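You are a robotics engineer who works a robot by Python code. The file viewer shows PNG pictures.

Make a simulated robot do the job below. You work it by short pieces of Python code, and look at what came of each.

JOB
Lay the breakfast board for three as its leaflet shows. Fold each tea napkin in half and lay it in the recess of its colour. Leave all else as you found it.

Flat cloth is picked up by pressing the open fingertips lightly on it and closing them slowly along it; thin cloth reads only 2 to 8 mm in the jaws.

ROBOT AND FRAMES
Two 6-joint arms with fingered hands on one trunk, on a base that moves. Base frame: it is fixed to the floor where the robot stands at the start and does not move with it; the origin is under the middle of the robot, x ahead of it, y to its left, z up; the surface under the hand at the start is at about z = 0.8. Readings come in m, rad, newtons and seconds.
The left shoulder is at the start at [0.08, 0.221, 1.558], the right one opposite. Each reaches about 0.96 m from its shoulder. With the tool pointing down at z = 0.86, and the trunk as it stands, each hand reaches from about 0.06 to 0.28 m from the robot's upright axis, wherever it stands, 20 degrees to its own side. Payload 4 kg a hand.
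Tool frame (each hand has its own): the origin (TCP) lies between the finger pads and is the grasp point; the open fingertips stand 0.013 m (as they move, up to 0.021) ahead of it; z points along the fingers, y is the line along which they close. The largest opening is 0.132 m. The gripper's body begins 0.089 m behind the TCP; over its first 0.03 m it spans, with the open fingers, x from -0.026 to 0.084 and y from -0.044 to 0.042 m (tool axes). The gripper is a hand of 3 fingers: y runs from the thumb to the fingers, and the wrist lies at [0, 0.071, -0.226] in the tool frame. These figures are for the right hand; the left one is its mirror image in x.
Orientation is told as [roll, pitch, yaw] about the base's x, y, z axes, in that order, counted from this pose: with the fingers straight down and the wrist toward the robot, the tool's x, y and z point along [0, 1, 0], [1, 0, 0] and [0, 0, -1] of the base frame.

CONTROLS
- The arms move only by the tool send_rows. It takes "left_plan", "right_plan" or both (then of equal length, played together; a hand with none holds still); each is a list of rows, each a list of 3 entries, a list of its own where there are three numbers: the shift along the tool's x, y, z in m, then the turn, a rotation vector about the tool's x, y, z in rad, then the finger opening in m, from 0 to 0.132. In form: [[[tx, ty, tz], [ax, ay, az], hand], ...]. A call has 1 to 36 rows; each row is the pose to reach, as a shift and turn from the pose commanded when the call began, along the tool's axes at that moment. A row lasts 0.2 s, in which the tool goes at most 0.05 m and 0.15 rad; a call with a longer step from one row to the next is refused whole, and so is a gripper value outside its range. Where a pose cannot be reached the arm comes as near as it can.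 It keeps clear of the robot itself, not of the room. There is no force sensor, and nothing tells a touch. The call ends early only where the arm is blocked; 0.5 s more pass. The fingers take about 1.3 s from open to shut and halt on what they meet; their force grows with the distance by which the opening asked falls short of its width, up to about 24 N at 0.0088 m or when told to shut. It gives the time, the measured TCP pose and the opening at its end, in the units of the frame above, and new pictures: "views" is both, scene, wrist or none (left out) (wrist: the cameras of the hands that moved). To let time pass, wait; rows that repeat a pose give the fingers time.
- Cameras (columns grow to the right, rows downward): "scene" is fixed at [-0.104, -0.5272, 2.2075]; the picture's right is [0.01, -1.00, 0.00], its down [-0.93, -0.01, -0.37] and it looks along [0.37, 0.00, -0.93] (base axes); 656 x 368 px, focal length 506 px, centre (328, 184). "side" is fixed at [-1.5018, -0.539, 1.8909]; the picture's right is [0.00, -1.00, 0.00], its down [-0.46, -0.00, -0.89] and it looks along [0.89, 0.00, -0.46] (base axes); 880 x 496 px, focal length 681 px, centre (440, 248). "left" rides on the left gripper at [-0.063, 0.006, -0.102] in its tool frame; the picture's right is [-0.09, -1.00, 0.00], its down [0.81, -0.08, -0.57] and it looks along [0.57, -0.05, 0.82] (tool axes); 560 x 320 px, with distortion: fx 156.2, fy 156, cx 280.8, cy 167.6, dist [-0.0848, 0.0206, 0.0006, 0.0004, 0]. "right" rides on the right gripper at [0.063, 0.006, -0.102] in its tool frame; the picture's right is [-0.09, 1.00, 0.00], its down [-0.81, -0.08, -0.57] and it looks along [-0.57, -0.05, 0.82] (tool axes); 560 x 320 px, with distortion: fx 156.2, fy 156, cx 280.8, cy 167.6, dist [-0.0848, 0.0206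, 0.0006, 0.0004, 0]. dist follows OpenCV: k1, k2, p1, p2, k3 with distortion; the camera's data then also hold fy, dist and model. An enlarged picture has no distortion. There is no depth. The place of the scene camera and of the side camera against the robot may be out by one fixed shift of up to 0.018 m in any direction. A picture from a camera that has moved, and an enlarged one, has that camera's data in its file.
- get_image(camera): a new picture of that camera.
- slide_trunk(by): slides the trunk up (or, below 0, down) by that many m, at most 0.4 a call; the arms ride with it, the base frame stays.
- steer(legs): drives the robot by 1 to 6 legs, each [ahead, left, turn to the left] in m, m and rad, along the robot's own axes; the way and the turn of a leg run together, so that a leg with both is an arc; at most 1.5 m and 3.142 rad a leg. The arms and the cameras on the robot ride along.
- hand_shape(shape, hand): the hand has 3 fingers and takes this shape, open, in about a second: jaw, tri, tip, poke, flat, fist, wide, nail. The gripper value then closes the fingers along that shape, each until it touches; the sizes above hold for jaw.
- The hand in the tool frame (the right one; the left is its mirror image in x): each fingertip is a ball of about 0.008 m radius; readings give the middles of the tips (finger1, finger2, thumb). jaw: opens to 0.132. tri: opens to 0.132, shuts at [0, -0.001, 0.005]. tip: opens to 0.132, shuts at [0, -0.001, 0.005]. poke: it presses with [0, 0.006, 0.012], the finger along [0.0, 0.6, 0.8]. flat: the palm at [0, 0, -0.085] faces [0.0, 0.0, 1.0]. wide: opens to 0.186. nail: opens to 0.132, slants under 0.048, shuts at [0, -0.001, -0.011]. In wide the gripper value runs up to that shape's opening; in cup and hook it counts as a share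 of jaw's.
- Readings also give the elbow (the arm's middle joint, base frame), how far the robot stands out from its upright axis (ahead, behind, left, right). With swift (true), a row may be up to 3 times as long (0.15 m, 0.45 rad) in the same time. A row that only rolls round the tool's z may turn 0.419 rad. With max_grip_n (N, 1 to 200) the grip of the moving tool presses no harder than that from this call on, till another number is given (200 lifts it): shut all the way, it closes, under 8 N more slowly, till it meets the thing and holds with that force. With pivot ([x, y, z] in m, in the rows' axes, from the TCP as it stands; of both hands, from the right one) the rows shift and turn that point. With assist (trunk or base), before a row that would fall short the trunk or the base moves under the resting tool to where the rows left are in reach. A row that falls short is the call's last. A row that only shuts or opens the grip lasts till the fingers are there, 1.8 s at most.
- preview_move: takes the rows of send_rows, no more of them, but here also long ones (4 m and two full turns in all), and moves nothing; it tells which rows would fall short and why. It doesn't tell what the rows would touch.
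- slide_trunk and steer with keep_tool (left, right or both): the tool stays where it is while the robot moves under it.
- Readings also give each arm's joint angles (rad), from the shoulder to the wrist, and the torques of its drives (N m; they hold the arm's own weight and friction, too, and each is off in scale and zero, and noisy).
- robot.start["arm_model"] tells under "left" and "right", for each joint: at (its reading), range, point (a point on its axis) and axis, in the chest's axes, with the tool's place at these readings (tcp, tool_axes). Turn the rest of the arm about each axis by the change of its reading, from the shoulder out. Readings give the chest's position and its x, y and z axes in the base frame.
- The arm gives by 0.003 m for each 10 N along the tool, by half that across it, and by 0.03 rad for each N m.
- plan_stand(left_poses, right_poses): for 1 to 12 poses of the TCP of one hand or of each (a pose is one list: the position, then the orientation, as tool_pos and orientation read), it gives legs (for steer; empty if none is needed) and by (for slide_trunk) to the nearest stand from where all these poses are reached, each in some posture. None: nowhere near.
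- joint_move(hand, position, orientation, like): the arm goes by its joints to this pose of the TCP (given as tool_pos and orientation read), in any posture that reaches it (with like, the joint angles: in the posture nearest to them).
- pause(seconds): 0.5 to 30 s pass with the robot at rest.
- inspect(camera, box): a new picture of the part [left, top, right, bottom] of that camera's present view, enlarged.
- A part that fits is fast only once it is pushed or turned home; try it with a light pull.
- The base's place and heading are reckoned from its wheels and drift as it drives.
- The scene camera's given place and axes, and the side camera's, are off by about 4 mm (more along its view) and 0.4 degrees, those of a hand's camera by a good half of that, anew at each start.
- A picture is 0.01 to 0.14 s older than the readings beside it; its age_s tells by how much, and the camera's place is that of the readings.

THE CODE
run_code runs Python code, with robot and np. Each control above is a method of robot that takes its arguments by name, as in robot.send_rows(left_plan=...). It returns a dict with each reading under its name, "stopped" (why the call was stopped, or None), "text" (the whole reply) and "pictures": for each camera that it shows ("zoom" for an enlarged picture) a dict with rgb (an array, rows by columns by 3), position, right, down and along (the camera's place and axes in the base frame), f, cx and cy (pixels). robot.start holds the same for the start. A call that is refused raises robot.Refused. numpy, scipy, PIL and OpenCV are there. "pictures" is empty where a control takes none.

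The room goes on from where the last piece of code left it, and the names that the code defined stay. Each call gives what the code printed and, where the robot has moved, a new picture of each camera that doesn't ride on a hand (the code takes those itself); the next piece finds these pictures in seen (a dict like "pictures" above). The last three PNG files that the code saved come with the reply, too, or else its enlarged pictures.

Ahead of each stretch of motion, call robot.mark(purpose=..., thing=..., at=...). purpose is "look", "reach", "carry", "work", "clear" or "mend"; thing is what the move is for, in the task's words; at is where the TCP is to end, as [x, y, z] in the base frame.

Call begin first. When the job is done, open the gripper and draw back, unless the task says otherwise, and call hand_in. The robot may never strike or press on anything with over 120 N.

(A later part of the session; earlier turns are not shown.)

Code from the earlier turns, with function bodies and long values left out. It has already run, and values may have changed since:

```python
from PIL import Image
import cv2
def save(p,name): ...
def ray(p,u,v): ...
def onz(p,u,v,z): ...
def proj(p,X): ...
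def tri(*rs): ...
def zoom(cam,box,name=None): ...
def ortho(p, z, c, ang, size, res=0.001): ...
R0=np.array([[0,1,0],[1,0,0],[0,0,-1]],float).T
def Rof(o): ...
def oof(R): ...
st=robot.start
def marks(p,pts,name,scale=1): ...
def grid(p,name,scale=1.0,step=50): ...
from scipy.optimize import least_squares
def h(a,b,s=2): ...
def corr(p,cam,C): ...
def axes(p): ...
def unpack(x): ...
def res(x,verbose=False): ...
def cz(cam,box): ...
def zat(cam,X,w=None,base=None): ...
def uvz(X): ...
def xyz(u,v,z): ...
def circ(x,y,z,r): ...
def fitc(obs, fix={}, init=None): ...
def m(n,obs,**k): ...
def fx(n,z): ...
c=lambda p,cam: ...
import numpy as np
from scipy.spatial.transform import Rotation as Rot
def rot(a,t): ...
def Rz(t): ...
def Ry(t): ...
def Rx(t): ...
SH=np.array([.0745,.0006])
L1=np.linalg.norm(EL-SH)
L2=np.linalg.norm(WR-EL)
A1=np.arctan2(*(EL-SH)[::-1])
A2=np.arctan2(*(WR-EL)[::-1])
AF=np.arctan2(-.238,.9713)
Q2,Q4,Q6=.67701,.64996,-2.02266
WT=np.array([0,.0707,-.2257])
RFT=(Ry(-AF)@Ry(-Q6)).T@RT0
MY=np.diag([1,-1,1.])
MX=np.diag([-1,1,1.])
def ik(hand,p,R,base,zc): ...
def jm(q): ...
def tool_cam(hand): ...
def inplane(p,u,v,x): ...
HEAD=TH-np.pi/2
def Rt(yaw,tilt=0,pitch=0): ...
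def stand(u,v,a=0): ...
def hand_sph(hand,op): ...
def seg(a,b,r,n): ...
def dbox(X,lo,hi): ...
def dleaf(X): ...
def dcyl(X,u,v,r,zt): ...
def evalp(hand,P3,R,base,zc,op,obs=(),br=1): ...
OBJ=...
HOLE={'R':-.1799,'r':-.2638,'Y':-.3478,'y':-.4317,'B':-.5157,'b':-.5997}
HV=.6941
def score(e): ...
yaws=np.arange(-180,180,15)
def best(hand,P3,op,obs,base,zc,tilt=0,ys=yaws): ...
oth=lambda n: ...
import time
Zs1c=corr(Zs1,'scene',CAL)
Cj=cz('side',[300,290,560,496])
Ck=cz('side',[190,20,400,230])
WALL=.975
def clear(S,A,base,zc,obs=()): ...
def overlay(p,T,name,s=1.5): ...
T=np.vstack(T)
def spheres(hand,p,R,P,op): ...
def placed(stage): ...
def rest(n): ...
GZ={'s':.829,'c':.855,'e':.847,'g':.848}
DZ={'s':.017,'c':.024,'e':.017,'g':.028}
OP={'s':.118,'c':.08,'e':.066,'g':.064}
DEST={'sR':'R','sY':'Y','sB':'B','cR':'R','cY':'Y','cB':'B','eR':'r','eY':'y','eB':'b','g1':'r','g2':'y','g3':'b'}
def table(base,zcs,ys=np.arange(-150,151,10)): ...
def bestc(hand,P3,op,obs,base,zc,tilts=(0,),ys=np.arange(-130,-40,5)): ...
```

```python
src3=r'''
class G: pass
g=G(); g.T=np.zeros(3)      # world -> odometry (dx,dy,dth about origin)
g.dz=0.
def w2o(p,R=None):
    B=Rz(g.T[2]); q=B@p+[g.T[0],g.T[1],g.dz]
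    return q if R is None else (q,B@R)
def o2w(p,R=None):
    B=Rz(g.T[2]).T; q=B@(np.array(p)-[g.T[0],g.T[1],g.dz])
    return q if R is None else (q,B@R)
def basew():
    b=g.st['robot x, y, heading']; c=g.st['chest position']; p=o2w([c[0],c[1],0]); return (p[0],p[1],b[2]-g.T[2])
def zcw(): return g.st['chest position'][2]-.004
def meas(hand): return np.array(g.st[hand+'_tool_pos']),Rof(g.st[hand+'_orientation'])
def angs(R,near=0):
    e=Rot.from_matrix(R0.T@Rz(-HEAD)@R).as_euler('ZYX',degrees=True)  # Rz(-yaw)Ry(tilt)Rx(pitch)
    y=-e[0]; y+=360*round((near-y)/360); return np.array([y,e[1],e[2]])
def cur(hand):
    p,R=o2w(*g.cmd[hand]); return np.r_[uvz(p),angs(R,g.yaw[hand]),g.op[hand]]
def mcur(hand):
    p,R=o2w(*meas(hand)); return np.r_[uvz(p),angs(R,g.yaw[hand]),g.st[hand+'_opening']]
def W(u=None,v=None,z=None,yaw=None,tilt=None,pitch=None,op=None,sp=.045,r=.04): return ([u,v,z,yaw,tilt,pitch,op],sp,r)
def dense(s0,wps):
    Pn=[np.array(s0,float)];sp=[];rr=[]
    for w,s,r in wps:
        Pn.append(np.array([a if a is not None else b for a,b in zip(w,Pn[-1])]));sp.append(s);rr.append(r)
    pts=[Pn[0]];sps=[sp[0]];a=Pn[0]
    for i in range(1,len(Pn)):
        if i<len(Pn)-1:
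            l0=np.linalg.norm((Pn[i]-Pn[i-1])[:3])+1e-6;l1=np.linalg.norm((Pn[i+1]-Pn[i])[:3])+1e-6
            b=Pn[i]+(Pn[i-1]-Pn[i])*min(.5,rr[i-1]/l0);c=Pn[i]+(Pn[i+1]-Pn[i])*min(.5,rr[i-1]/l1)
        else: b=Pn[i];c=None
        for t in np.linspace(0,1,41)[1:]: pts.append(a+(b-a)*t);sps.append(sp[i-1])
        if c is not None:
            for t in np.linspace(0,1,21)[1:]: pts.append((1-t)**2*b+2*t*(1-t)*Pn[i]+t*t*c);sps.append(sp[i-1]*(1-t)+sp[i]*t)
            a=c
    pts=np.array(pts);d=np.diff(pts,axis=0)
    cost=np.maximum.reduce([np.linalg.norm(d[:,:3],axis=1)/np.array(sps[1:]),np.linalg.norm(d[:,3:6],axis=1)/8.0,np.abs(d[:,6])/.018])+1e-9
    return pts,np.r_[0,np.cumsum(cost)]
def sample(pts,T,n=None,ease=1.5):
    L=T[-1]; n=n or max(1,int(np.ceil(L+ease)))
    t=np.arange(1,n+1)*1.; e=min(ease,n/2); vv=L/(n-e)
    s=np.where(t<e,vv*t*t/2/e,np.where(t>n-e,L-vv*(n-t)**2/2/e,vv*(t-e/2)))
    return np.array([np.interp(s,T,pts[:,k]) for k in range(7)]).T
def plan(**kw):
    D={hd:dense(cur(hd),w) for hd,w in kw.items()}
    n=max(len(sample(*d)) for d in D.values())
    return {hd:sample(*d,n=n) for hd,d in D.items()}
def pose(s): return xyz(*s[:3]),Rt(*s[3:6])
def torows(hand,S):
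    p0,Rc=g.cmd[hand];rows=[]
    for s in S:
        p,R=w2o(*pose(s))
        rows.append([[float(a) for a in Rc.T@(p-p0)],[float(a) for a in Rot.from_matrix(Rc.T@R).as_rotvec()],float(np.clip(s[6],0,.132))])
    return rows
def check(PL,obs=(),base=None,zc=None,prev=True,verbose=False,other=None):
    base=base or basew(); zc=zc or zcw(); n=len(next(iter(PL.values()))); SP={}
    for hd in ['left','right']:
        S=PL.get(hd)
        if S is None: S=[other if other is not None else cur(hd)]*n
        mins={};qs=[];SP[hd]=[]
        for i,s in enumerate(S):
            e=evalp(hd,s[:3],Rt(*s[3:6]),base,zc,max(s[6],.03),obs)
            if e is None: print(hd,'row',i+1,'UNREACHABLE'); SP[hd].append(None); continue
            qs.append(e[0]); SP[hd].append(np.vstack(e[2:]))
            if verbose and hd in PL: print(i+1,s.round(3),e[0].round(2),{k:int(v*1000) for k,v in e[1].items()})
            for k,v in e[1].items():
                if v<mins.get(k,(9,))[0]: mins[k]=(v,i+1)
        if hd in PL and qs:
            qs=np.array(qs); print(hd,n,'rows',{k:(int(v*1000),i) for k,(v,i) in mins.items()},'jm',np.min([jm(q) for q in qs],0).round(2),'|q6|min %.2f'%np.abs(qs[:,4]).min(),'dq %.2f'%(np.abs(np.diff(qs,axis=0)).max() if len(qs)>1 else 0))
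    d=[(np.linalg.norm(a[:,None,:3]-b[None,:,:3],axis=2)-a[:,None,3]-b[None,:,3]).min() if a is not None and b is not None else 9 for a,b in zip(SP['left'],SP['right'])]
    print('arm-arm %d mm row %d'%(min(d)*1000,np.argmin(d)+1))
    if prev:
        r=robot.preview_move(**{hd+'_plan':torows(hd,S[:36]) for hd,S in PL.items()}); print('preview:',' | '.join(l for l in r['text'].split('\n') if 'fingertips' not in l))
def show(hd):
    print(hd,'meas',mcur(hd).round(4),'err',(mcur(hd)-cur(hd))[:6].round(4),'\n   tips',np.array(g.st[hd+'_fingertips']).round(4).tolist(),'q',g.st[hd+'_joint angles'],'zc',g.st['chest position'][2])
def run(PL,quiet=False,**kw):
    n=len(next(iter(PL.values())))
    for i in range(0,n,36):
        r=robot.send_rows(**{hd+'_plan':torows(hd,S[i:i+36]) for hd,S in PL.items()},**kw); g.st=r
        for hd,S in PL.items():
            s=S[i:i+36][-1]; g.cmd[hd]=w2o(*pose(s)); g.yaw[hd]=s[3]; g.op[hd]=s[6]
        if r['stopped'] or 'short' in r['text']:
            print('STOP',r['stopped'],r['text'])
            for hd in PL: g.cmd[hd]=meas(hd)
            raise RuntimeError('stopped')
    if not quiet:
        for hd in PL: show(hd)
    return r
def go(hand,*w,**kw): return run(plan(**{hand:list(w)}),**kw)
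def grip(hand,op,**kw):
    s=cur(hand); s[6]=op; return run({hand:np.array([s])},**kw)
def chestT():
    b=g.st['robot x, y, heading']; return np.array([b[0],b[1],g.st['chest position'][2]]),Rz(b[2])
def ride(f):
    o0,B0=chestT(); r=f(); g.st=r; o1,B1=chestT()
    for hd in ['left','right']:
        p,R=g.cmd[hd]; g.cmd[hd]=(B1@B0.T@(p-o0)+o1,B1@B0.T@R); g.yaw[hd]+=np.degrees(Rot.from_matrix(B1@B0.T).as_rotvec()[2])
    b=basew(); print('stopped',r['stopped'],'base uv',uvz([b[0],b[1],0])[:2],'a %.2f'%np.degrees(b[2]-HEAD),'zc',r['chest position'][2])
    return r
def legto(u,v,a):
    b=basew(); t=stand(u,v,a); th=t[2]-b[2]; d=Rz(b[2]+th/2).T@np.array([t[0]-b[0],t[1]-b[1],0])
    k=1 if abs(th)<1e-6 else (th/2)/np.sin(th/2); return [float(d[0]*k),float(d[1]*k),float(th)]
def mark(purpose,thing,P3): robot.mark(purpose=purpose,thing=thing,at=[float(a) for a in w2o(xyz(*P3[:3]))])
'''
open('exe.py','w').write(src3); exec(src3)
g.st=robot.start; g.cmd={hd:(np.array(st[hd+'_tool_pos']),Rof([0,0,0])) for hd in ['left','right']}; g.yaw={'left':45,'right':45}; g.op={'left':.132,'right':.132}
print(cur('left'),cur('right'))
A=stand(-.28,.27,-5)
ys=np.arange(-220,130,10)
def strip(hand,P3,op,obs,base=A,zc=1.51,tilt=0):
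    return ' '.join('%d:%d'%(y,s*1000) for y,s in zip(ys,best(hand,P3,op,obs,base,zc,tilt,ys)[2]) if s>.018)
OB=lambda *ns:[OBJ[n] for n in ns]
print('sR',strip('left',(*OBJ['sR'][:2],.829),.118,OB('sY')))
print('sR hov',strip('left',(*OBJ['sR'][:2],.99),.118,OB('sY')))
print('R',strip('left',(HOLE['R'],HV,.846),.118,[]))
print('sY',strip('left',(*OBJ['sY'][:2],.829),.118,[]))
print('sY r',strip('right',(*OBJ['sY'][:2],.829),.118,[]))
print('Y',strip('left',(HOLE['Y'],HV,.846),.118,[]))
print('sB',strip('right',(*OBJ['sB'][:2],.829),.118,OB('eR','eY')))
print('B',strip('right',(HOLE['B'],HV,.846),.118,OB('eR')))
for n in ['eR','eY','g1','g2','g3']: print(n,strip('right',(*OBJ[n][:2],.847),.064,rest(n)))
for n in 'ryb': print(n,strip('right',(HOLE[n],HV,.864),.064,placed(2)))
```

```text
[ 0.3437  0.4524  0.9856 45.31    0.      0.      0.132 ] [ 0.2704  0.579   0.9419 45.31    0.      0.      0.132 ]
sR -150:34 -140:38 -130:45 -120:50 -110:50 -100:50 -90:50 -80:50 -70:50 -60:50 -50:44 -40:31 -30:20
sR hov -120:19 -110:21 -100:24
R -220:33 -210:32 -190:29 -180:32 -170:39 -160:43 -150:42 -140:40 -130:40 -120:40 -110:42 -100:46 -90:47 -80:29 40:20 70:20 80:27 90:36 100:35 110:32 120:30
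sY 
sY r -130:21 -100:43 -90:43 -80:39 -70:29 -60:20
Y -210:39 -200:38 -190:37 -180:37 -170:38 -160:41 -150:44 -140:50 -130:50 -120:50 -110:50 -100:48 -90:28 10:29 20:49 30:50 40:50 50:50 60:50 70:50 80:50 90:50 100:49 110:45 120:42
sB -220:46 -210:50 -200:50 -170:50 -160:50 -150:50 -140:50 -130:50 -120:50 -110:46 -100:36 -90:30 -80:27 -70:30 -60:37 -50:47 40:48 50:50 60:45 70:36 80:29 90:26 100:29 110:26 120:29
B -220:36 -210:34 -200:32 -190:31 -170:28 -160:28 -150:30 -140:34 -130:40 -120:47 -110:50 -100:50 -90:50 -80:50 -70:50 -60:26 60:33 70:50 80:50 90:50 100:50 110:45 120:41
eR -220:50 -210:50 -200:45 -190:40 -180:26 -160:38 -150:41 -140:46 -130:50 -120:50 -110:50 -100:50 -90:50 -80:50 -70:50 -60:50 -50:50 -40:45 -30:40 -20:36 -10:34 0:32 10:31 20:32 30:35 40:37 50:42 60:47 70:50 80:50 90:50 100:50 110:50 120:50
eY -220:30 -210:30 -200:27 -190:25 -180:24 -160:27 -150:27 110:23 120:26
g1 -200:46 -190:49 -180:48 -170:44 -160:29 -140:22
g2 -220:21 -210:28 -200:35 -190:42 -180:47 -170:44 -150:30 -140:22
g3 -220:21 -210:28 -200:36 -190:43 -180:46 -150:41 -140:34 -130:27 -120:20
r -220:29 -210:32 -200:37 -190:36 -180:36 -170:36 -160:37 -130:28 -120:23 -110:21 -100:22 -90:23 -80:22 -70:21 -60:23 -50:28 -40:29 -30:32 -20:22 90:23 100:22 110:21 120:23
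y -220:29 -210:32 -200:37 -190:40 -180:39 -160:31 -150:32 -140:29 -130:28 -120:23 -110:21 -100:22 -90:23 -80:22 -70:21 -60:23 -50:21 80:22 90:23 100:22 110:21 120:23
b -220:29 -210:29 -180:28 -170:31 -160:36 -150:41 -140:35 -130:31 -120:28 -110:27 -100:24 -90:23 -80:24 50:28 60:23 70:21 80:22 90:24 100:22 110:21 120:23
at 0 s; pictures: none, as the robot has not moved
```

```python
B0=basew(); print(B0,zcw())
ys=np.arange(-180,60,10)
print('sR',strip('right',(*OBJ['sR'][:2],.829),.118,OB('sY'),B0,1.506))
print('sR hov',strip('right',(*OBJ['sR'][:2],.93),.118,OB('sY'),B0,1.555))
print('R',strip('right',(HOLE['R'],HV,.846),.118,[],B0,1.506))
print('R hov',strip('right',(HOLE['R'],HV,.90),.118,[],B0,1.506))
print('sY',strip('right',(*OBJ['sY'][:2],.829),.118,[],B0,1.506))
print('Y new',strip('right',(HOLE['Y'],HV,.846),.118,[]))
lr=uvz(np.array([.30,.16,1.03])); print(lr)
PL=plan(right=[W(.12,.50,.94,-10,r=.1),W(*OBJ['sR'][:2],.925,-60,op=.118)],left=[W(*lr,-75,op=.085)])
check(PL,list(OBJ.values()),verbose=True)
```

```text
(np.float64(0.0052), np.float64(-0.0004), np.float64(-0.003)) 1.5548
sR 
sR hov 
R -180:38 -170:50 -160:50 -150:50 -140:50 -130:50 -120:50 -110:50 -100:49 -90:47 -80:46 -70:47 -60:50 -50:45 -40:36 -30:30 -20:27 -10:27 0:27 10:30 20:35 30:27 40:20
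R hov -180:28 -170:50 -160:50 -150:50 -140:50 -130:50 -120:50 -110:49 -100:44 -90:42 -80:42 -70:25 50:23
sY -130:21 -120:29 -110:39 -100:45 -90:43 -80:39 -70:29 -60:20
Y new -180:40 -170:40 -140:40 -130:40 -120:42 -110:45 -100:50 -90:50 -80:50 -70:50 -60:50 -50:50 -40:45 -30:23
[0.3258 0.0972 1.03  ]
1 [ 0.343  0.445  0.987 42.723  0.     0.     0.131] [-0.5   0.81  0.54  0.31 -1.98  0.48] {'wall': 429, 'leaf': 188, 'table': 257, 'col': 172, 'obj': 311}
2 [ 0.342  0.424  0.989 35.608  0.     0.     0.128] [-0.5   0.7   0.75  0.25 -2.11  0.39] {'wall': 445, 'leaf': 203, 'table': 262, 'col': 157, 'obj': 330}
3 [ 0.341  0.401  0.992 27.846  0.     0.     0.125] [-0.51  0.61  0.92  0.16 -2.21  0.26] {'wall': 463, 'leaf': 222, 'table': 269, 'col': 143, 'obj': 343}
4 [ 0.34   0.378  0.995 20.084  0.     0.     0.122] [-0.51  0.53  1.06  0.07 -2.29  0.1 ] {'wall': 482, 'leaf': 242, 'table': 277, 'col': 130, 'obj': 341}
5 [ 0.339  0.355  0.998 12.322  0.     0.     0.119] [-0.52  0.45  1.19 -0.04 -2.34 -0.07] {'wall': 502, 'leaf': 264, 'table': 285, 'col': 117, 'obj': 341}
6 [0.338 0.332 1.001 4.56  0.    0.    0.116] [-0.53  0.38  1.31 -0.16 -2.38 -0.25] {'wall': 524, 'leaf': 287, 'table': 285, 'col': 106, 'obj': 343}
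7 [ 0.336  0.309  1.004 -3.202  0.     0.     0.113] [-0.54  0.31  1.43 -0.28 -2.39 -0.45] {'wall': 547, 'leaf': 310, 'table': 286, 'col': 95, 'obj': 348}
8 [  0.335   0.286   1.006 -10.964   0.      0.      0.11 ] [-0.55  0.24  1.53 -0.4  -2.39 -0.63] {'wall': 570, 'leaf': 332, 'table': 288, 'col': 85, 'obj': 355}
9 [  0.334   0.263   1.009 -18.726   0.      0.      0.107] [-0.56  0.16  1.64 -0.5  -2.36 -0.81] {'wall': 596, 'leaf': 355, 'table': 293, 'col': 75, 'obj': 357}
10 [  0.333   0.24    1.012 -26.488   0.      0.      0.104] [-0.57  0.09  1.74 -0.59 -2.32 -0.98] {'wall': 622, 'leaf': 379, 'table': 296, 'col': 58, 'obj': 361}
11 [  0.332   0.218   1.015 -34.25    0.      0.      0.101] [-0.58  0.02  1.84 -0.65 -2.27 -1.13] {'wall': 650, 'leaf': 404, 'table': 302, 'col': 45, 'obj': 369}
12 [  0.331   0.195   1.018 -42.012   0.      0.      0.098] [-0.58 -0.06  1.93 -0.7  -2.2  -1.26] {'wall': 678, 'leaf': 429, 'table': 310, 'col': 40, 'obj': 380}
13 [  0.33    0.172   1.021 -49.774   0.      0.      0.095] [-0.59 -0.14  2.02 -0.72 -2.13 -1.38] {'wall': 708, 'leaf': 456, 'table': 321, 'col': 43, 'obj': 394}
14 [  0.328   0.149   1.024 -57.536   0.      0.      0.092] [-0.59 -0.22  2.1  -0.74 -2.04 -1.49] {'wall': 739, 'leaf': 483, 'table': 334, 'col': 55, 'obj': 407}
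15 [  0.327   0.126   1.026 -65.298   0.      0.      0.089] [-0.59 -0.31  2.18 -0.74 -1.95 -1.6 ] {'wall': 770, 'leaf': 510, 'table': 350, 'col': 72, 'obj': 422}
16 [  0.326   0.105   1.029 -72.413   0.      0.      0.086] [-0.58 -0.39  2.25 -0.73 -1.85 -1.68] {'wall': 799, 'leaf': 536, 'table': 366, 'col': 81, 'obj': 437}
17 [  0.326   0.097   1.03  -75.      0.      0.      0.085] [-0.58 -0.43  2.27 -0.72 -1.82 -1.71] {'wall': 810, 'leaf': 546, 'table': 372, 'col': 81, 'obj': 443}
left 17 rows {'wall': (429, 1), 'leaf': (188, 1), 'table': (257, 1), 'col': (40, 12), 'obj': (311, 1)} jm [ 1.28  0.73  0.29  2.12 -0.38  1.29] |q6|min 1.82 dq 0.21
1 [ 0.264  0.576  0.942 43.045  0.     0.     0.132] [ 0.01  0.66  0.68  0.02 -2.04  0.03] {'wall': 293, 'leaf': 50, 'table': 226, 'col': 196, 'obj': 182}
2 [ 0.247  0.567  0.942 36.817  0.     0.     0.132] [ 0.03  0.57  0.84  0.09 -2.1   0.13] {'wall': 297, 'leaf': 54, 'table': 222, 'col': 182, 'obj': 176}
3 [ 0.229  0.557  0.941 30.023  0.     0.     0.132] [ 0.06  0.48  0.98  0.16 -2.14  0.25] {'wall': 302, 'leaf': 59, 'table': 219, 'col': 169, 'obj': 171}
4 [ 0.21   0.547  0.941 23.229  0.     0.     0.132] [ 0.09  0.41  1.1   0.23 -2.17  0.36] {'wall': 309, 'leaf': 65, 'table': 215, 'col': 156, 'obj': 168}
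5 [ 0.192  0.538  0.941 16.435  0.     0.     0.132] [ 0.12  0.34  1.2   0.3  -2.18  0.47] {'wall': 316, 'leaf': 72, 'table': 212, 'col': 144, 'obj': 166}
6 [0.173 0.528 0.941 9.64  0.    0.    0.132] [ 0.15  0.27  1.3   0.36 -2.18  0.58] {'wall': 324, 'leaf': 80, 'table': 208, 'col': 132, 'obj': 150}
7 [0.154 0.519 0.94  2.846 0.    0.    0.131] [ 0.19  0.2   1.39  0.42 -2.17  0.68] {'wall': 333, 'leaf': 88, 'table': 205, 'col': 120, 'obj': 130}
8 [ 0.134  0.51   0.939 -3.948  0.     0.     0.131] [ 0.23  0.14  1.47  0.47 -2.15  0.78] {'wall': 343, 'leaf': 96, 'table': 202, 'col': 109, 'obj': 114}
9 [  0.114   0.5     0.938 -10.742   0.      0.      0.13 ] [ 0.28  0.07  1.55  0.51 -2.13  0.86] {'wall': 354, 'leaf': 103, 'table': 200, 'col': 97, 'obj': 102}
10 [  0.094   0.492   0.937 -17.536   0.      0.      0.129] [ 0.33  0.01  1.61  0.54 -2.1   0.93] {'wall': 365, 'leaf': 112, 'table': 197, 'col': 85, 'obj': 98}
11 [  0.073   0.483   0.935 -24.33    0.      0.      0.128] [ 0.38 -0.05  1.68  0.57 -2.07  0.99] {'wall': 378, 'leaf': 120, 'table': 194, 'col': 69, 'obj': 97}
12 [  0.051   0.474   0.934 -31.125   0.      0.      0.126] [ 0.45 -0.11  1.73  0.59 -2.04  1.04] {'wall': 391, 'leaf': 130, 'table': 192, 'col': 51, 'obj': 95}
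13 [  0.029   0.466   0.932 -37.919   0.      0.      0.124] [ 0.52 -0.16  1.78  0.6  -2.    1.08] {'wall': 405, 'leaf': 140, 'table': 189, 'col': 33, 'obj': 93}
14 [  0.007   0.458   0.93  -44.713   0.      0.      0.122] [ 0.6  -0.22  1.82  0.61 -1.97  1.11] {'wall': 420, 'leaf': 150, 'table': 187, 'col': 16, 'obj': 92}
15 [ -0.015   0.45    0.928 -51.507   0.      0.      0.12 ] [ 0.68 -0.27  1.86  0.62 -1.94  1.13] {'wall': 435, 'leaf': 162, 'table': 184, 'col': 0, 'obj': 89}
16 [ -0.035   0.442   0.926 -57.735   0.      0.      0.119] [ 0.77 -0.31  1.88  0.62 -1.92  1.14] {'wall': 449, 'leaf': 173, 'table': 182, 'col': -13, 'obj': 88}
17 [ -0.042   0.439   0.925 -60.      0.      0.      0.118] [ 0.8  -0.32  1.89  0.62 -1.91  1.14] {'wall': 451, 'leaf': 179, 'table': 182, 'col': -18, 'obj': 88}
right 17 rows {'wall': (293, 1), 'leaf': (50, 1), 'table': (182, 17), 'col': (-18, 17), 'obj': (88, 16)} jm [ 1.06  0.83  0.64  2.24 -0.18  1.86] |q6|min 1.91 dq 0.16
arm-arm 15 mm row 1
preview: left hand would fall short: row 2, 3, 4, 5, 6, 7, 8, 9, 10, 11, 12, 13, 14, 15, 16, 17 (row 2: joint 5 at its end (1 is at the shoulder); short by 0.018 m and 0.105 rad; another posture of the arm reaches the last pose; with assist the robot looks for a place from which the rows are in reach) | right hand would fall short: row 1, 2, 3, 4, 5, 6, 7, 8, 9, 10, 11, 12, 13, 14, 15, 16, 17 (row 1: joint 5 at its end (1 is at the shoulder); short by 0.006 m and 0.035 rad; another posture of the arm reaches the last pose; with assist the robot looks for a place from which the rows are in reach)
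at 0 s; pictures: scene, side
```

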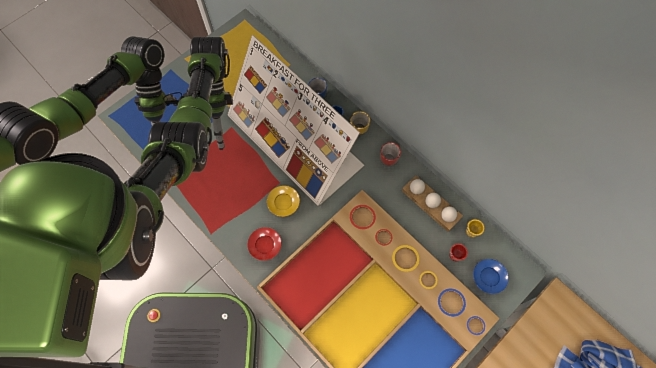

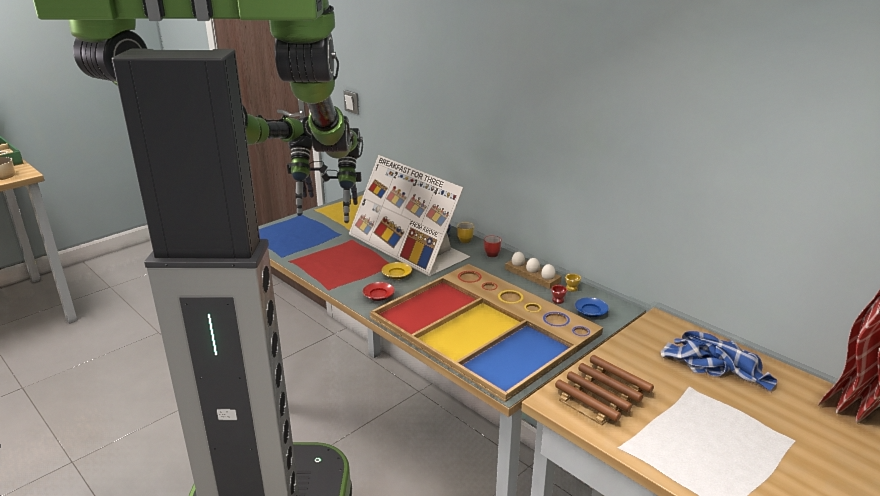

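```python
def to_robot(P3,sd):
    b=stand(*sd); return Rz(b[2]).T@(xyz(*P3)-[b[0],b[1],0])
def from_robot(x,b): return uvz(Rz(b[2])@x+[b[0],b[1],0])
SA=(-.28,.27,-5)
ys=np.arange(-180,60,10)
for z in [.83,.88,.92]: print(z,strip('left',(*OBJ['sR'][:2],z),.118,OB('sY'),stand(*SA),1.506))
lr=from_robot(to_robot((*OBJ['sR'][:2],.96),SA),B0); print(lr)
PL=plan(right=[W(.19,.555,.945,0,pitch=-18,r=.1),W(.09,.55,.94,-55,pitch=-15,r=.1),W(*OBJ['sY'][:2],.925,-100,pitch=0,op=.118)],
        left=[W(.34,.33,1.0,15,pitch=-25,r=.15),W(.31,.08,.98,-35,pitch=-28,r=.15),W(*lr,-60,pitch=0,op=.112)])
check(PL,list(OBJ.values()),verbose=True)
```

```text
140:38 -130:45 -120:50 -110:50 -100:50 -90:50 -80:50 -70:50 -60:50 -50:41 -40:28
0.88 -150:50 -140:50 -130:50 -120:50 -110:50 -100:50 -90:50 -80:50 -70:40 -60:22
0.92 -150:38 -140:48 -130:50 -120:50 -110:50 -100:50 -90:50 -80:34
[ 0.2859 -0.07    0.96  ]
1 [ 0.344  0.446  0.986 43.693  0.    -1.334  0.132] [-0.5   0.77  0.61  0.32 -1.98  0.51] {'wall': 432, 'leaf': 188, 'table': 257, 'col': 167, 'obj': 309}
2 [ 0.343  0.428  0.988 39.246  0.    -5.002  0.132] [-0.51  0.62  0.9   0.26 -2.08  0.47] {'wall': 459, 'leaf': 203, 'table': 263, 'col': 145, 'obj': 321}
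3 [ 0.342  0.408  0.991 34.394  0.    -9.003  0.132] [-0.52  0.5   1.12  0.2  -2.13  0.39] {'wall': 490, 'leaf': 221, 'table': 270, 'col': 125, 'obj': 333}
4 [  0.342   0.389   0.993  29.534   0.    -12.993   0.132] [-0.52  0.39  1.3   0.13 -2.15  0.29] {'wall': 508, 'leaf': 240, 'table': 275, 'col': 109, 'obj': 342}
5 [  0.341   0.367   0.995  24.401   0.    -16.62    0.132] [-0.52  0.29  1.46  0.07 -2.15  0.18] {'wall': 528, 'leaf': 260, 'table': 279, 'col': 94, 'obj': 353}
6 [  0.339   0.343   0.996  18.887   0.    -19.637   0.132] [-0.51  0.19  1.6   0.02 -2.14  0.06] {'wall': 551, 'leaf': 283, 'table': 283, 'col': 82, 'obj': 363}
7 [  0.337   0.317   0.996  13.084   0.    -22.05    0.132] [-0.49  0.09  1.72 -0.02 -2.13 -0.08] {'wall': 577, 'leaf': 307, 'table': 290, 'col': 65, 'obj': 367}
8 [  0.334   0.288   0.995   7.075   0.    -23.896   0.132] [-0.47  0.    1.82 -0.06 -2.1  -0.22] {'wall': 606, 'leaf': 333, 'table': 300, 'col': 49, 'obj': 373}
9 [  0.331   0.259   0.994   0.931   0.    -25.229   0.132] [-0.44 -0.09  1.91 -0.09 -2.07 -0.37] {'wall': 637, 'leaf': 360, 'table': 308, 'col': 41, 'obj': 376}
10 [  0.328   0.228   0.992  -5.295   0.    -26.109   0.132] [-0.4  -0.17  1.98 -0.12 -2.03 -0.52] {'wall': 667, 'leaf': 386, 'table': 317, 'col': 40, 'obj': 376}
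11 [  0.324   0.197   0.989 -11.565   0.    -26.571   0.132] [-0.36 -0.25  2.05 -0.15 -1.98 -0.68] {'wall': 699, 'leaf': 412, 'table': 327, 'col': 46, 'obj': 379}
12 [  0.32    0.165   0.987 -17.852   0.    -26.568   0.132] [-0.31 -0.33  2.1  -0.18 -1.94 -0.84] {'wall': 731, 'leaf': 439, 'table': 339, 'col': 51, 'obj': 384}
13 [  0.316   0.133   0.984 -24.108   0.    -25.966   0.131] [-0.25 -0.4   2.14 -0.21 -1.88 -1.01] {'wall': 765, 'leaf': 467, 'table': 352, 'col': 53, 'obj': 393}
14 [  0.312   0.101   0.981 -30.248   0.    -24.625   0.13 ] [-0.21 -0.47  2.18 -0.25 -1.83 -1.16] {'wall': 799, 'leaf': 497, 'table': 365, 'col': 53, 'obj': 405}
15 [  0.308   0.07    0.978 -36.13    0.    -22.42    0.128] [-0.17 -0.53  2.21 -0.3  -1.77 -1.29] {'wall': 834, 'leaf': 526, 'table': 377, 'col': 52, 'obj': 420}
16 [  0.303   0.039   0.974 -41.566   0.    -19.278   0.126] [-0.16 -0.6   2.24 -0.36 -1.72 -1.39] {'wall': 867, 'leaf': 555, 'table': 387, 'col': 54, 'obj': 435}
17 [  0.299   0.012   0.971 -46.355   0.    -15.216   0.123] [-0.19 -0.66  2.26 -0.43 -1.66 -1.44] {'wall': 898, 'leaf': 582, 'table': 395, 'col': 63, 'obj': 449}
18 [  0.295  -0.013   0.968 -50.576   0.    -10.555   0.12 ] [-0.26 -0.73  2.27 -0.51 -1.62 -1.42] {'wall': 920, 'leaf': 607, 'table': 402, 'col': 81, 'obj': 464}
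19 [  0.291  -0.039   0.964 -54.764   0.     -5.864   0.116] [-0.36 -0.79  2.27 -0.58 -1.6  -1.37] {'wall': 937, 'leaf': 633, 'table': 410, 'col': 90, 'obj': 480}
20 [  0.287  -0.062   0.961 -58.604   0.     -1.564   0.113] [-0.51 -0.86  2.26 -0.64 -1.61 -1.26] {'wall': 957, 'leaf': 658, 'table': 420, 'col': 82, 'obj': 497}
21 [  0.286  -0.07    0.96  -60.      0.      0.      0.112] [-0.59 -0.88  2.26 -0.66 -1.64 -1.2 ] {'wall': 964, 'leaf': 667, 'table': 424, 'col': 80, 'obj': 504}
left 21 rows {'wall': (432, 1), 'leaf': (188, 1), 'table': (257, 1), 'col': (40, 10), 'obj': (309, 1)} jm [ 1.27  0.28  0.29  2.21 -0.15  1.57] |q6|min 1.60 dq 0.29
1 [ 0.266  0.578  0.942 42.924  0.    -0.948  0.132] [ 0.01  0.65  0.7   0.02 -2.03  0.04] {'wall': 293, 'leaf': 49, 'table': 226, 'col': 194, 'obj': 183}
2 [ 0.254  0.574  0.943 36.364  0.    -3.554  0.132] [ 0.03  0.55  0.89  0.08 -2.07  0.14] {'wall': 300, 'leaf': 50, 'table': 225, 'col': 178, 'obj': 179}
3 [ 0.242  0.57   0.943 29.208  0.    -6.397  0.132] [ 0.05  0.45  1.05  0.15 -2.07  0.26] {'wall': 311, 'leaf': 52, 'table': 224, 'col': 162, 'obj': 175}
4 [ 0.229  0.567  0.943 22.048  0.    -9.233  0.132] [ 0.06  0.37  1.18  0.19 -2.06  0.39] {'wall': 323, 'leaf': 55, 'table': 222, 'col': 148, 'obj': 172}
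5 [  0.216   0.563   0.944  14.776   0.    -11.76    0.132] [ 0.08  0.3   1.29  0.23 -2.03  0.51] {'wall': 329, 'leaf': 59, 'table': 221, 'col': 135, 'obj': 168}
6 [  0.203   0.56    0.944   7.339   0.    -13.752   0.132] [ 0.09  0.25  1.37  0.27 -2.    0.63] {'wall': 332, 'leaf': 61, 'table': 220, 'col': 125, 'obj': 165}
7 [  0.189   0.558   0.944  -0.219   0.    -15.215   0.132] [ 0.1   0.2   1.43  0.29 -1.96  0.76] {'wall': 335, 'leaf': 64, 'table': 218, 'col': 117, 'obj': 162}
8 [  0.176   0.556   0.944  -7.859   0.    -16.17    0.132] [ 0.12  0.16  1.48  0.32 -1.93  0.87] {'wall': 337, 'leaf': 64, 'table': 216, 'col': 110, 'obj': 158}
9 [  0.162   0.554   0.943 -15.543   0.    -16.642   0.132] [ 0.14  0.13  1.52  0.34 -1.89  0.99] {'wall': 339, 'leaf': 66, 'table': 215, 'col': 104, 'obj': 148}
10 [  0.148   0.553   0.943 -23.243   0.    -16.664   0.132] [ 0.17  0.1   1.55  0.36 -1.86  1.1 ] {'wall': 342, 'leaf': 69, 'table': 213, 'col': 100, 'obj': 138}
11 [  0.134   0.552   0.942 -30.933   0.    -16.285   0.132] [ 0.2   0.08  1.58  0.39 -1.83  1.2 ] {'wall': 345, 'leaf': 73, 'table': 212, 'col': 97, 'obj': 129}
12 [  0.12    0.552   0.941 -38.606   0.    -15.627   0.132] [ 0.23  0.06  1.6   0.41 -1.79  1.3 ] {'wall': 350, 'leaf': 78, 'table': 210, 'col': 94, 'obj': 124}
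13 [  0.106   0.552   0.94  -46.25    0.    -14.699   0.131] [ 0.27  0.04  1.62  0.44 -1.76  1.39] {'wall': 355, 'leaf': 82, 'table': 208, 'col': 91, 'obj': 121}
14 [  0.093   0.552   0.939 -53.853   0.    -13.481   0.13 ] [ 0.31  0.02  1.63  0.46 -1.72  1.47] {'wall': 356, 'leaf': 86, 'table': 206, 'col': 88, 'obj': 117}
15 [  0.08    0.553   0.937 -61.4     0.    -11.955   0.129] [ 0.36  0.01  1.65  0.49 -1.68  1.55] {'wall': 347, 'leaf': 88, 'table': 203, 'col': 85, 'obj': 114}
16 [  0.067   0.555   0.935 -68.874   0.    -10.102   0.127] [ 0.41 -0.01  1.66  0.52 -1.64  1.62] {'wall': 339, 'leaf': 80, 'table': 199, 'col': 82, 'obj': 109}
17 [  0.055   0.557   0.933 -76.254   0.     -7.905   0.125] [ 0.47 -0.03  1.67  0.56 -1.59  1.68] {'wall': 332, 'leaf': 73, 'table': 196, 'col': 79, 'obj': 103}
18 [  0.043   0.559   0.93  -83.563   0.     -5.479   0.123] [ 0.53 -0.05  1.68  0.6  -1.54  1.73] {'wall': 327, 'leaf': 68, 'table': 191, 'col': 73, 'obj': 97}
19 [  0.031   0.561   0.928 -90.868   0.     -3.044   0.121] [ 0.58 -0.07  1.69  0.63 -1.48  1.78] {'wall': 323, 'leaf': 64, 'table': 186, 'col': 66, 'obj': 92}
20 [  0.02    0.563   0.926 -97.565   0.     -0.812   0.119] [ 0.63 -0.1   1.7   0.66 -1.42  1.82] {'wall': 323, 'leaf': 62, 'table': 182, 'col': 59, 'obj': 89}
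21 [   0.016    0.564    0.925 -100.       0.       0.       0.118] [ 0.65 -0.11  1.7   0.67 -1.4   1.83] {'wall': 323, 'leaf': 63, 'table': 180, 'col': 56, 'obj': 88}
right 21 rows {'wall': (293, 1), 'leaf': (49, 1), 'table': (180, 21), 'col': (56, 21), 'obj': (88, 21)} jm [ 1.21  1.04  0.66  2.19 -0.07  1.17] |q6|min 1.40 dq 0.19
arm-arm 15 mm row 1
preview: left hand would fall short: row 2, 3, 4, 5, 6, 7, 8, 9, 10, 11, 12, 13, 14, 15, 16, 17, 18, 19, 20, 21 (row 2: joint 5 at its end (1 is at the shoulder); short by 0.015 m and 0.087 rad; another posture of the arm reaches the last pose; with assist the robot looks for a place from which the rows are in reach) | right hand would fall short: row 1, 2, 3, 4, 5, 6, 7, 8, 9, 10, 11, 12, 13, 14, 15, 16, 17 (row 1: joint 5 at its end (1 is at the shoulder); short by 0.004 m and 0.035 rad; another posture of the arm reaches the last pose; with assist the robot looks for a place from which the rows are in reach)
at 0 s; pictures: scene, side
```

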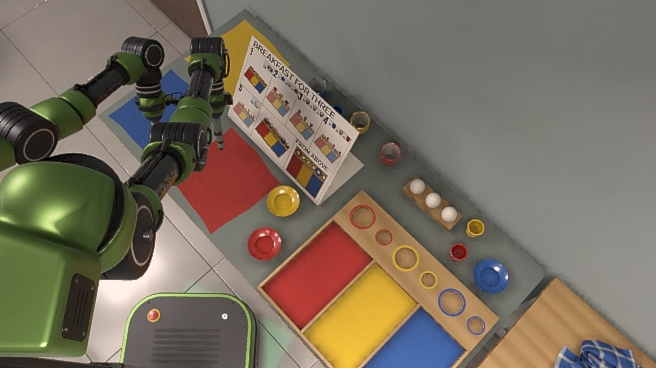

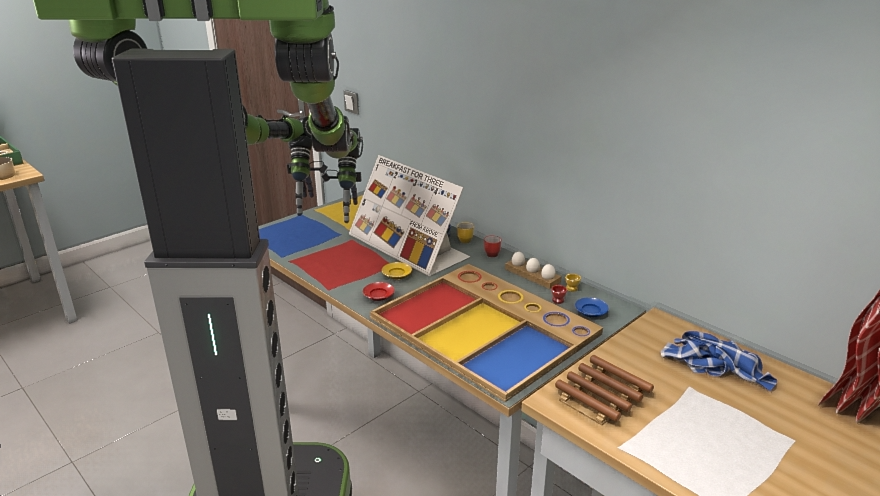

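```python
src4=r'''
def fk(hand,q,base,zc):
    yaw=-q[0]; a1=A1+(q[1]-Q2); a2=a1+(A2-A1)+(q[2]-Q4)
    s=np.array([SH[0],-.2205,SH[1]])
    w=s+Rz(yaw)@np.array([L1*np.cos(a1)+L2*np.cos(a2),0,L1*np.sin(a1)+L2*np.sin(a2)])
    R=Rz(yaw)@Ry(-(AF+a2-A2))@Rx(q[3])@Ry(-q[4])@Rx(q[5])@RFT; p=w-R@WT
    if hand=='left': p=MY@p;R=MY@R@MX
    B=Rz(base[2]); return B@p+[base[0],base[1],zc],B@R
def jw(hand,s0,s1,n=6,base=None,zc=None,bump=0,sp=.045):
    """waypoints from s0 to s1 by joint interpolation"""
    base=base or basew(); zc=zc or zcw()
    q0=ik(hand,*pose(s0),base,zc)[0][0];q1=ik(hand,*pose(s1),base,zc)[0][0];out=[];y=s0[3]
    for t in np.linspace(0,1,n+1)[1:]:
        p,R=fk(hand,q0+(q1-q0)*t,base,zc);a=angs(R,y);y=a[0];P3=uvz(p);P3[2]+=bump*np.sin(np.pi*t)
        out.append(W(*P3,*a,s0[6]+(s1[6]-s0[6])*t,sp=sp,r=.2))
    return out
def S7(u,v,z,yaw,op,tilt=0,pitch=0): return np.array([u,v,z,yaw,tilt,pitch,op],float)
'''
open('exe2.py','w').write(src4); exec(src4)
PL=plan(right=jw('right',cur('right'),S7(*OBJ['sY'][:2],.925,-100,.118)),left=jw('left',cur('left'),S7(*lr,-70,.112)))
check(PL,list(OBJ.values()),verbose=True)
```

```text
1 [ 0.342  0.447  0.976 43.433 -0.282 -0.825  0.132] [-0.5   0.82  0.49  0.31 -1.92  0.48] {'wall': 430, 'leaf': 181, 'table': 247, 'col': 173, 'obj': 303}
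2 [ 0.338  0.433  0.951 38.272 -1.059 -3.093  0.131] [-0.51  0.72  0.61  0.26 -1.92  0.4 ] {'wall': 450, 'leaf': 179, 'table': 225, 'col': 159, 'obj': 301}
3 [ 0.334  0.416  0.924 32.602 -1.814 -5.506  0.13 ] [-0.52  0.63  0.7   0.2  -1.9   0.3 ] {'wall': 473, 'leaf': 178, 'table': 202, 'col': 145, 'obj': 296}
4 [ 0.329  0.397  0.9   26.808 -2.233 -7.693  0.128] [-0.52  0.53  0.79  0.15 -1.87  0.2 ] {'wall': 498, 'leaf': 183, 'table': 181, 'col': 130, 'obj': 285}
5 [ 0.323  0.376  0.88  20.914 -2.311 -9.638  0.127] [-0.53  0.44  0.88  0.09 -1.85  0.1 ] {'wall': 519, 'leaf': 193, 'table': 164, 'col': 115, 'obj': 281}
6 [  0.317   0.352   0.863  14.944  -2.085 -11.323   0.126] [-0.54  0.35  0.97  0.04 -1.83  0.  ] {'wall': 543, 'leaf': 209, 'table': 149, 'col': 101, 'obj': 276}
7 [  0.311   0.326   0.849   8.899  -1.655 -12.667   0.125] [-0.55  0.26  1.07 -0.01 -1.81 -0.09] {'wall': 569, 'leaf': 231, 'table': 141, 'col': 88, 'obj': 273}
8 [  0.305   0.298   0.839   2.804  -1.036 -13.664   0.124] [-0.55  0.17  1.16 -0.07 -1.79 -0.19] {'wall': 598, 'leaf': 258, 'table': 141, 'col': 76, 'obj': 278}
9 [  0.299   0.269   0.832  -3.32   -0.254 -14.311   0.123] [-0.56  0.08  1.26 -0.12 -1.77 -0.28] {'wall': 628, 'leaf': 286, 'table': 140, 'col': 56, 'obj': 285}
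10 [  0.294   0.239   0.828  -9.47    0.546 -14.572   0.122] [-0.57 -0.01  1.35 -0.17 -1.75 -0.38] {'wall': 658, 'leaf': 316, 'table': 147, 'col': 43, 'obj': 284}
11 [  0.289   0.207   0.828 -15.626   1.336 -14.447   0.121] [-0.58 -0.1   1.44 -0.22 -1.73 -0.47] {'wall': 690, 'leaf': 348, 'table': 163, 'col': 40, 'obj': 289}
12 [  0.284   0.175   0.831 -21.765   2.106 -13.948   0.12 ] [-0.58 -0.19  1.54 -0.28 -1.71 -0.56] {'wall': 724, 'leaf': 382, 'table': 184, 'col': 49, 'obj': 299}
13 [  0.281   0.143   0.837 -27.885   2.723 -13.11    0.119] [-0.59 -0.28  1.63 -0.33 -1.69 -0.66] {'wall': 758, 'leaf': 416, 'table': 209, 'col': 66, 'obj': 315}
14 [  0.278   0.111   0.846 -33.97    3.135 -11.953   0.118] [-0.6  -0.37  1.72 -0.38 -1.67 -0.75] {'wall': 793, 'leaf': 452, 'table': 238, 'col': 81, 'obj': 335}
15 [  0.277   0.08    0.858 -39.999   3.347 -10.49    0.117] [-0.6  -0.46  1.81 -0.43 -1.65 -0.84] {'wall': 828, 'leaf': 488, 'table': 268, 'col': 82, 'obj': 359}
16 [  0.276   0.049   0.873 -45.966   3.299  -8.78    0.116] [-0.61 -0.54  1.9  -0.48 -1.63 -0.93] {'wall': 863, 'leaf': 524, 'table': 299, 'col': 91, 'obj': 384}
17 [  0.277   0.019   0.89  -51.858   2.913  -6.884   0.115] [-0.61 -0.63  1.99 -0.53 -1.62 -1.02] {'wall': 893, 'leaf': 560, 'table': 330, 'col': 91, 'obj': 410}
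18 [  0.279  -0.009   0.91  -57.581   2.206  -4.841   0.114] [-0.61 -0.71  2.08 -0.58 -1.6  -1.11] {'wall': 919, 'leaf': 596, 'table': 362, 'col': 85, 'obj': 439}
19 [  0.282  -0.036   0.932 -63.115   1.244  -2.696   0.113] [-0.62 -0.8   2.17 -0.62 -1.58 -1.2 ] {'wall': 944, 'leaf': 631, 'table': 393, 'col': 81, 'obj': 469}
20 [  0.285  -0.061   0.953 -68.164   0.332  -0.719   0.112] [-0.64 -0.88  2.24 -0.67 -1.55 -1.26] {'wall': 967, 'leaf': 664, 'table': 423, 'col': 76, 'obj': 498}
21 [  0.286  -0.07    0.96  -70.      0.      0.      0.112] [-0.65 -0.91  2.27 -0.68 -1.54 -1.28] {'wall': 976, 'leaf': 676, 'table': 434, 'col': 73, 'obj': 509}
left 21 rows {'wall': (430, 1), 'leaf': (178, 3), 'table': (140, 9), 'col': (40, 11), 'obj': (273, 7)} jm [1.22 0.24 0.3  2.18 0.09 1.72] |q6|min 1.54 dq 0.12
1 [ 0.266  0.583  0.939 42.914 -0.316 -0.863  0.132] [ 0.01  0.68  0.64  0.01 -2.    0.03] {'wall': 289, 'leaf': 43, 'table': 224, 'col': 199, 'obj': 180}
2 [ 0.253  0.594  0.932 36.327 -1.187 -3.238  0.131] [ 0.05  0.63  0.71  0.05 -1.98  0.12] {'wall': 283, 'leaf': 28, 'table': 216, 'col': 194, 'obj': 168}
3 [ 0.239  0.606  0.924 29.109 -2.046 -5.772  0.13 ] [ 0.08  0.59  0.76  0.09 -1.95  0.22] {'wall': 278, 'leaf': 12, 'table': 207, 'col': 189, 'obj': 156}
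4 [ 0.224  0.616  0.917 21.784 -2.547 -8.081  0.13 ] [ 0.11  0.55  0.82  0.12 -1.91  0.32] {'wall': 274, 'leaf': 0, 'table': 199, 'col': 184, 'obj': 145}
5 [  0.208   0.624   0.911  14.372  -2.678 -10.15    0.129] [ 0.15  0.51  0.87  0.16 -1.88  0.41] {'wall': 269, 'leaf': -9, 'table': 192, 'col': 179, 'obj': 135}
6 [  0.192   0.631   0.906   6.894  -2.466 -11.962   0.128] [ 0.18  0.47  0.93  0.19 -1.85  0.51] {'wall': 263, 'leaf': -8, 'table': 185, 'col': 173, 'obj': 125}
7 [  0.176   0.635   0.903  -0.649  -2.028 -13.428   0.127] [ 0.22  0.43  0.98  0.23 -1.82  0.6 ] {'wall': 259, 'leaf': -2, 'table': 180, 'col': 167, 'obj': 116}
8 [  0.159   0.638   0.899  -8.239  -1.381 -14.531   0.127] [ 0.25  0.39  1.03  0.26 -1.78  0.7 ] {'wall': 256, 'leaf': -3, 'table': 175, 'col': 161, 'obj': 108}
9 [  0.142   0.64    0.897 -15.854  -0.541 -15.27    0.126] [ 0.28  0.35  1.09  0.3  -1.75  0.79] {'wall': 256, 'leaf': -4, 'table': 171, 'col': 154, 'obj': 100}
10 [  0.126   0.639   0.896 -23.493   0.343 -15.61    0.125] [ 0.32  0.31  1.14  0.33 -1.72  0.89] {'wall': 258, 'leaf': -7, 'table': 168, 'col': 147, 'obj': 92}
11 [  0.11    0.637   0.895 -31.14    1.217 -15.537   0.125] [ 0.35  0.27  1.2   0.37 -1.69  0.98] {'wall': 264, 'leaf': -8, 'table': 165, 'col': 140, 'obj': 85}
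12 [  0.095   0.633   0.895 -38.774   2.077 -15.059   0.124] [ 0.38  0.23  1.25  0.4  -1.66  1.08] {'wall': 272, 'leaf': -10, 'table': 164, 'col': 133, 'obj': 79}
13 [  0.081   0.628   0.895 -46.389   2.807 -14.209   0.123] [ 0.41  0.19  1.31  0.43 -1.63  1.17] {'wall': 283, 'leaf': -3, 'table': 163, 'col': 125, 'obj': 74}
14 [  0.068   0.621   0.897 -53.976   3.311 -13.015   0.122] [ 0.45  0.15  1.36  0.47 -1.6   1.26] {'wall': 292, 'leaf': 7, 'table': 163, 'col': 117, 'obj': 70}
15 [  0.057   0.614   0.899 -61.514   3.591 -11.486   0.122] [ 0.48  0.11  1.41  0.5  -1.57  1.35] {'wall': 292, 'leaf': 20, 'table': 164, 'col': 109, 'obj': 68}
16 [  0.046   0.605   0.902 -68.993   3.606  -9.664   0.121] [ 0.51  0.07  1.47  0.53 -1.54  1.45] {'wall': 295, 'leaf': 27, 'table': 166, 'col': 101, 'obj': 68}
17 [  0.037   0.596   0.906 -76.41    3.249  -7.639   0.12 ] [ 0.54  0.03  1.52  0.57 -1.51  1.54] {'wall': 298, 'leaf': 32, 'table': 168, 'col': 93, 'obj': 70}
18 [  0.03    0.587   0.911 -83.743   2.512  -5.419   0.12 ] [ 0.58 -0.01  1.58  0.6  -1.48  1.63] {'wall': 304, 'leaf': 39, 'table': 171, 'col': 84, 'obj': 74}
19 [  0.024   0.577   0.917 -90.979   1.432  -3.029   0.119] [ 0.61 -0.05  1.63  0.63 -1.45  1.72] {'wall': 311, 'leaf': 48, 'table': 175, 'col': 75, 'obj': 80}
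20 [  0.018   0.567   0.923 -97.595   0.382  -0.808   0.118] [ 0.64 -0.09  1.68  0.66 -1.41  1.8 ] {'wall': 319, 'leaf': 58, 'table': 179, 'col': 61, 'obj': 86}
21 [   0.016    0.564    0.925 -100.       0.       0.       0.118] [ 0.65 -0.11  1.7   0.67 -1.4   1.83] {'wall': 323, 'leaf': 63, 'table': 180, 'col': 56, 'obj': 88}
right 21 rows {'wall': (256, 9), 'leaf': (-10, 12), 'table': (163, 13), 'col': (56, 21), 'obj': (68, 16)} jm [1.21 1.04 0.6  2.19 0.01 1.17] |q6|min 1.40 dq 0.10
arm-arm 14 mm row 1
preview: every row is in reach
at 0 s; pictures: scene, side
```

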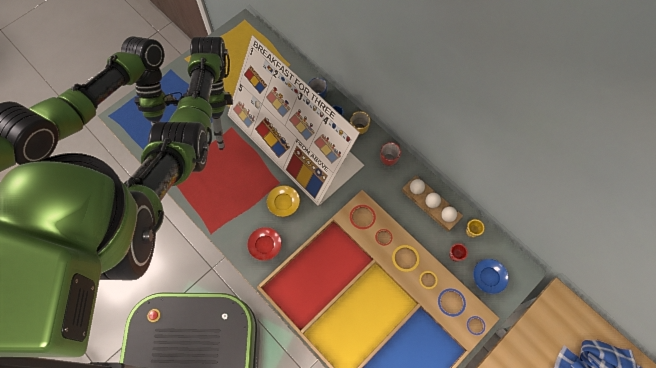

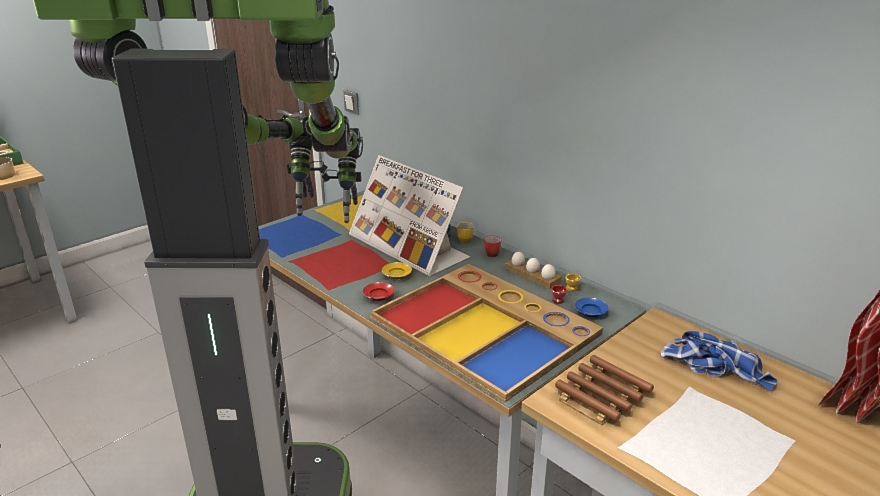

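```python
src5=r'''
def opt(hand,s0,s1,obs=(),n=12,base=None,zc=None,sp=.045,zmin=None,wrot=1.,cm=.04,other=None,held=None):
    base=base or basew(); zc=zc or zcw(); t=np.linspace(0,1,n+1)[1:-1]
    Bs=np.array([np.sin(np.pi*t*k) for k in (1,2,3)]).T; lin=s0+(s1-s0)*t[:,None]
    sc=np.array([.05,.05,.05,40,20/wrot,20/wrot]); wk=np.array([1,2,4])[:,None]
    ends=[evalp(hand,s[:3],Rt(*s[3:6]),base,zc,max(s[6],.03),obs) for s in (s0,s1)]
    assert ends[0] is not None and ends[1] is not None,'end unreachable'
    keys=['wall','leaf','table','col','obj']; env=np.minimum(1,np.minimum(t,1-t)*4)
    def need(a,b,m): 
        e=np.where(t<.5,min(a,m),min(b,m)); return e+(m-e)*env
    cn=np.array([need(ends[0][1][k],ends[1][1][k],cm) for k in keys]).T
    jn=np.array([need(jm(ends[0][0])[k],jm(ends[1][0])[k],.07 if k!=2 else .15) for k in range(6)]).T
    sn=need(abs(ends[0][0][4]),abs(ends[1][0][4]),.3)
    zn=need(s0[2],s1[2],zmin) if zmin else t*0
    def path(x): S=lin.copy(); S[:,:6]+=Bs@(x.reshape(3,6)*sc); return S
    def f(x):
        r=list((x.reshape(3,6)*wk).ravel())
        for i,s in enumerate(path(x)):
            e=evalp(hand,s[:3],Rt(*s[3:6]),base,zc,max(s[6],.03),obs)
            if e is None: r+=[10]*14; continue
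            r+=[max(0,cn[i,j]-e[1][k])*600 for j,k in enumerate(keys)]+list(np.maximum(0,jn[i]-jm(e[0]))*150)+[max(0,sn[i]-abs(e[0][4]))*30,max(0,zn[i]-s[2])*600]
            if other is not None:
                a=np.vstack(e[2:]); r.append(max(0,cm-(np.linalg.norm(a[:,None,:3]-other[None,:,:3],axis=2)-a[:,None,3]-other[None,:,3]).min())*600)
            else: r.append(0)
        return r
    o=least_squares(f,np.zeros(18),max_nfev=60,diff_step=1e-3,x_scale=1.)
    return [W(*s,sp=sp,r=.2) for s in path(o.x)]+[W(*s1,sp=sp)]
'''
open('exe3.py','w').write(src5); exec(src5)
t0=time.time()
PL=plan(right=opt('right',cur('right'),S7(*OBJ['sY'][:2],.925,-100,.118),OBJ.values(),zmin=.92),left=opt('left',cur('left'),S7(*lr,-70,.112),OBJ.values(),zmin=.92))
print(time.time()-t0)
check(PL,list(OBJ.values()))
print(np.hstack([PL['left'],PL['right']]).round(3))
```

```text
16.62247943878174
left 20 rows {'wall': (431, 1), 'leaf': (184, 1), 'table': (211, 5), 'col': (40, 10), 'obj': (297, 4)} jm [1.22 0.24 0.3  2.18 0.06 1.72] |q6|min 1.54 dq 0.21
right 20 rows {'wall': (273, 7), 'leaf': (39, 5), 'table': (174, 10), 'col': (56, 20), 'obj': (84, 15)} jm [1.21 1.04 0.54 2.15 0.   1.17] |q6|min 1.40 dq 0.13
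arm-arm 13 mm row 1
preview: every row is in reach
[[   0.344    0.447    0.978   44.175    0.666   -1.893    0.132    0.269
     0.578    0.941   42.711   -0.285    0.287    0.132]
 [   0.344    0.432    0.957   40.705    2.393   -6.897    0.13     0.266
     0.575    0.937   35.565   -1.069    1.074    0.131]
 [   0.343    0.412    0.94    35.714    3.837  -11.435    0.129    0.262
     0.572    0.934   27.762   -1.895    1.898    0.131]
 [   0.342    0.391    0.929   29.694    4.738  -14.695    0.128    0.257
     0.57     0.931   19.945   -2.662    2.648    0.13 ]
 [   0.34     0.37     0.923   23.162    5.239  -16.892    0.127    0.251
     0.567    0.928   12.113   -3.351    3.304    0.13 ]
 [   0.337    0.347    0.921   16.388    5.458  -18.257    0.126    0.244
     0.565    0.925    4.26    -3.916    3.81     0.129]
 [   0.334    0.324    0.921    9.51     5.497  -18.971    0.125    0.236
     0.563    0.923   -3.612   -4.323    4.128    0.129]
 [   0.331    0.3      0.922    2.597    5.394  -19.113    0.124    0.225
     0.562    0.921  -11.498   -4.52     4.207    0.128]
 [   0.328    0.276    0.925   -4.305    5.196  -18.739    0.124    0.211
     0.561    0.92   -19.385   -4.461    4.004    0.127]
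 [   0.324    0.25     0.928  -11.156    4.916  -17.839    0.123    0.194
     0.561    0.92   -27.251   -4.123    3.518    0.126]
 [   0.321    0.223    0.931  -17.917    4.575  -16.424    0.122    0.175
     0.561    0.921  -35.093   -3.567    2.852    0.126]
 [   0.316    0.195    0.934  -24.53     4.182  -14.443    0.121    0.154
     0.562    0.922  -42.926   -2.912    2.167    0.125]
 [   0.312    0.164    0.938  -30.963    3.747  -11.943    0.12     0.132
     0.563    0.923  -50.773   -2.303    1.623    0.124]
 [   0.307    0.131    0.941  -37.177    3.27    -8.944    0.119    0.112
     0.564    0.924  -58.639   -1.816    1.273    0.123]
 [   0.303    0.094    0.944  -43.293    2.741   -5.765    0.118    0.093
     0.564    0.924  -66.517   -1.438    1.059    0.122]
 [   0.298    0.055    0.947  -49.294    2.168   -3.054    0.116    0.075
     0.564    0.924  -74.398   -1.114    0.885    0.121]
 [   0.294    0.017    0.95   -55.34     1.551   -1.254    0.115    0.057
     0.564    0.924  -82.279   -0.797    0.681    0.12 ]
 [   0.29    -0.022    0.954  -61.694    0.882   -0.359    0.114    0.039
     0.564    0.925  -90.157   -0.458    0.412    0.119]
 [   0.287   -0.057    0.958  -67.77     0.237   -0.066    0.112    0.022
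     0.564    0.925  -97.375   -0.123    0.113    0.118]
 [   0.286   -0.07     0.96   -70.       0.       0.       0.112    0.016
     0.564    0.925 -100.       0.       0.       0.118]]
at 0 s; pictures: scene, side
```

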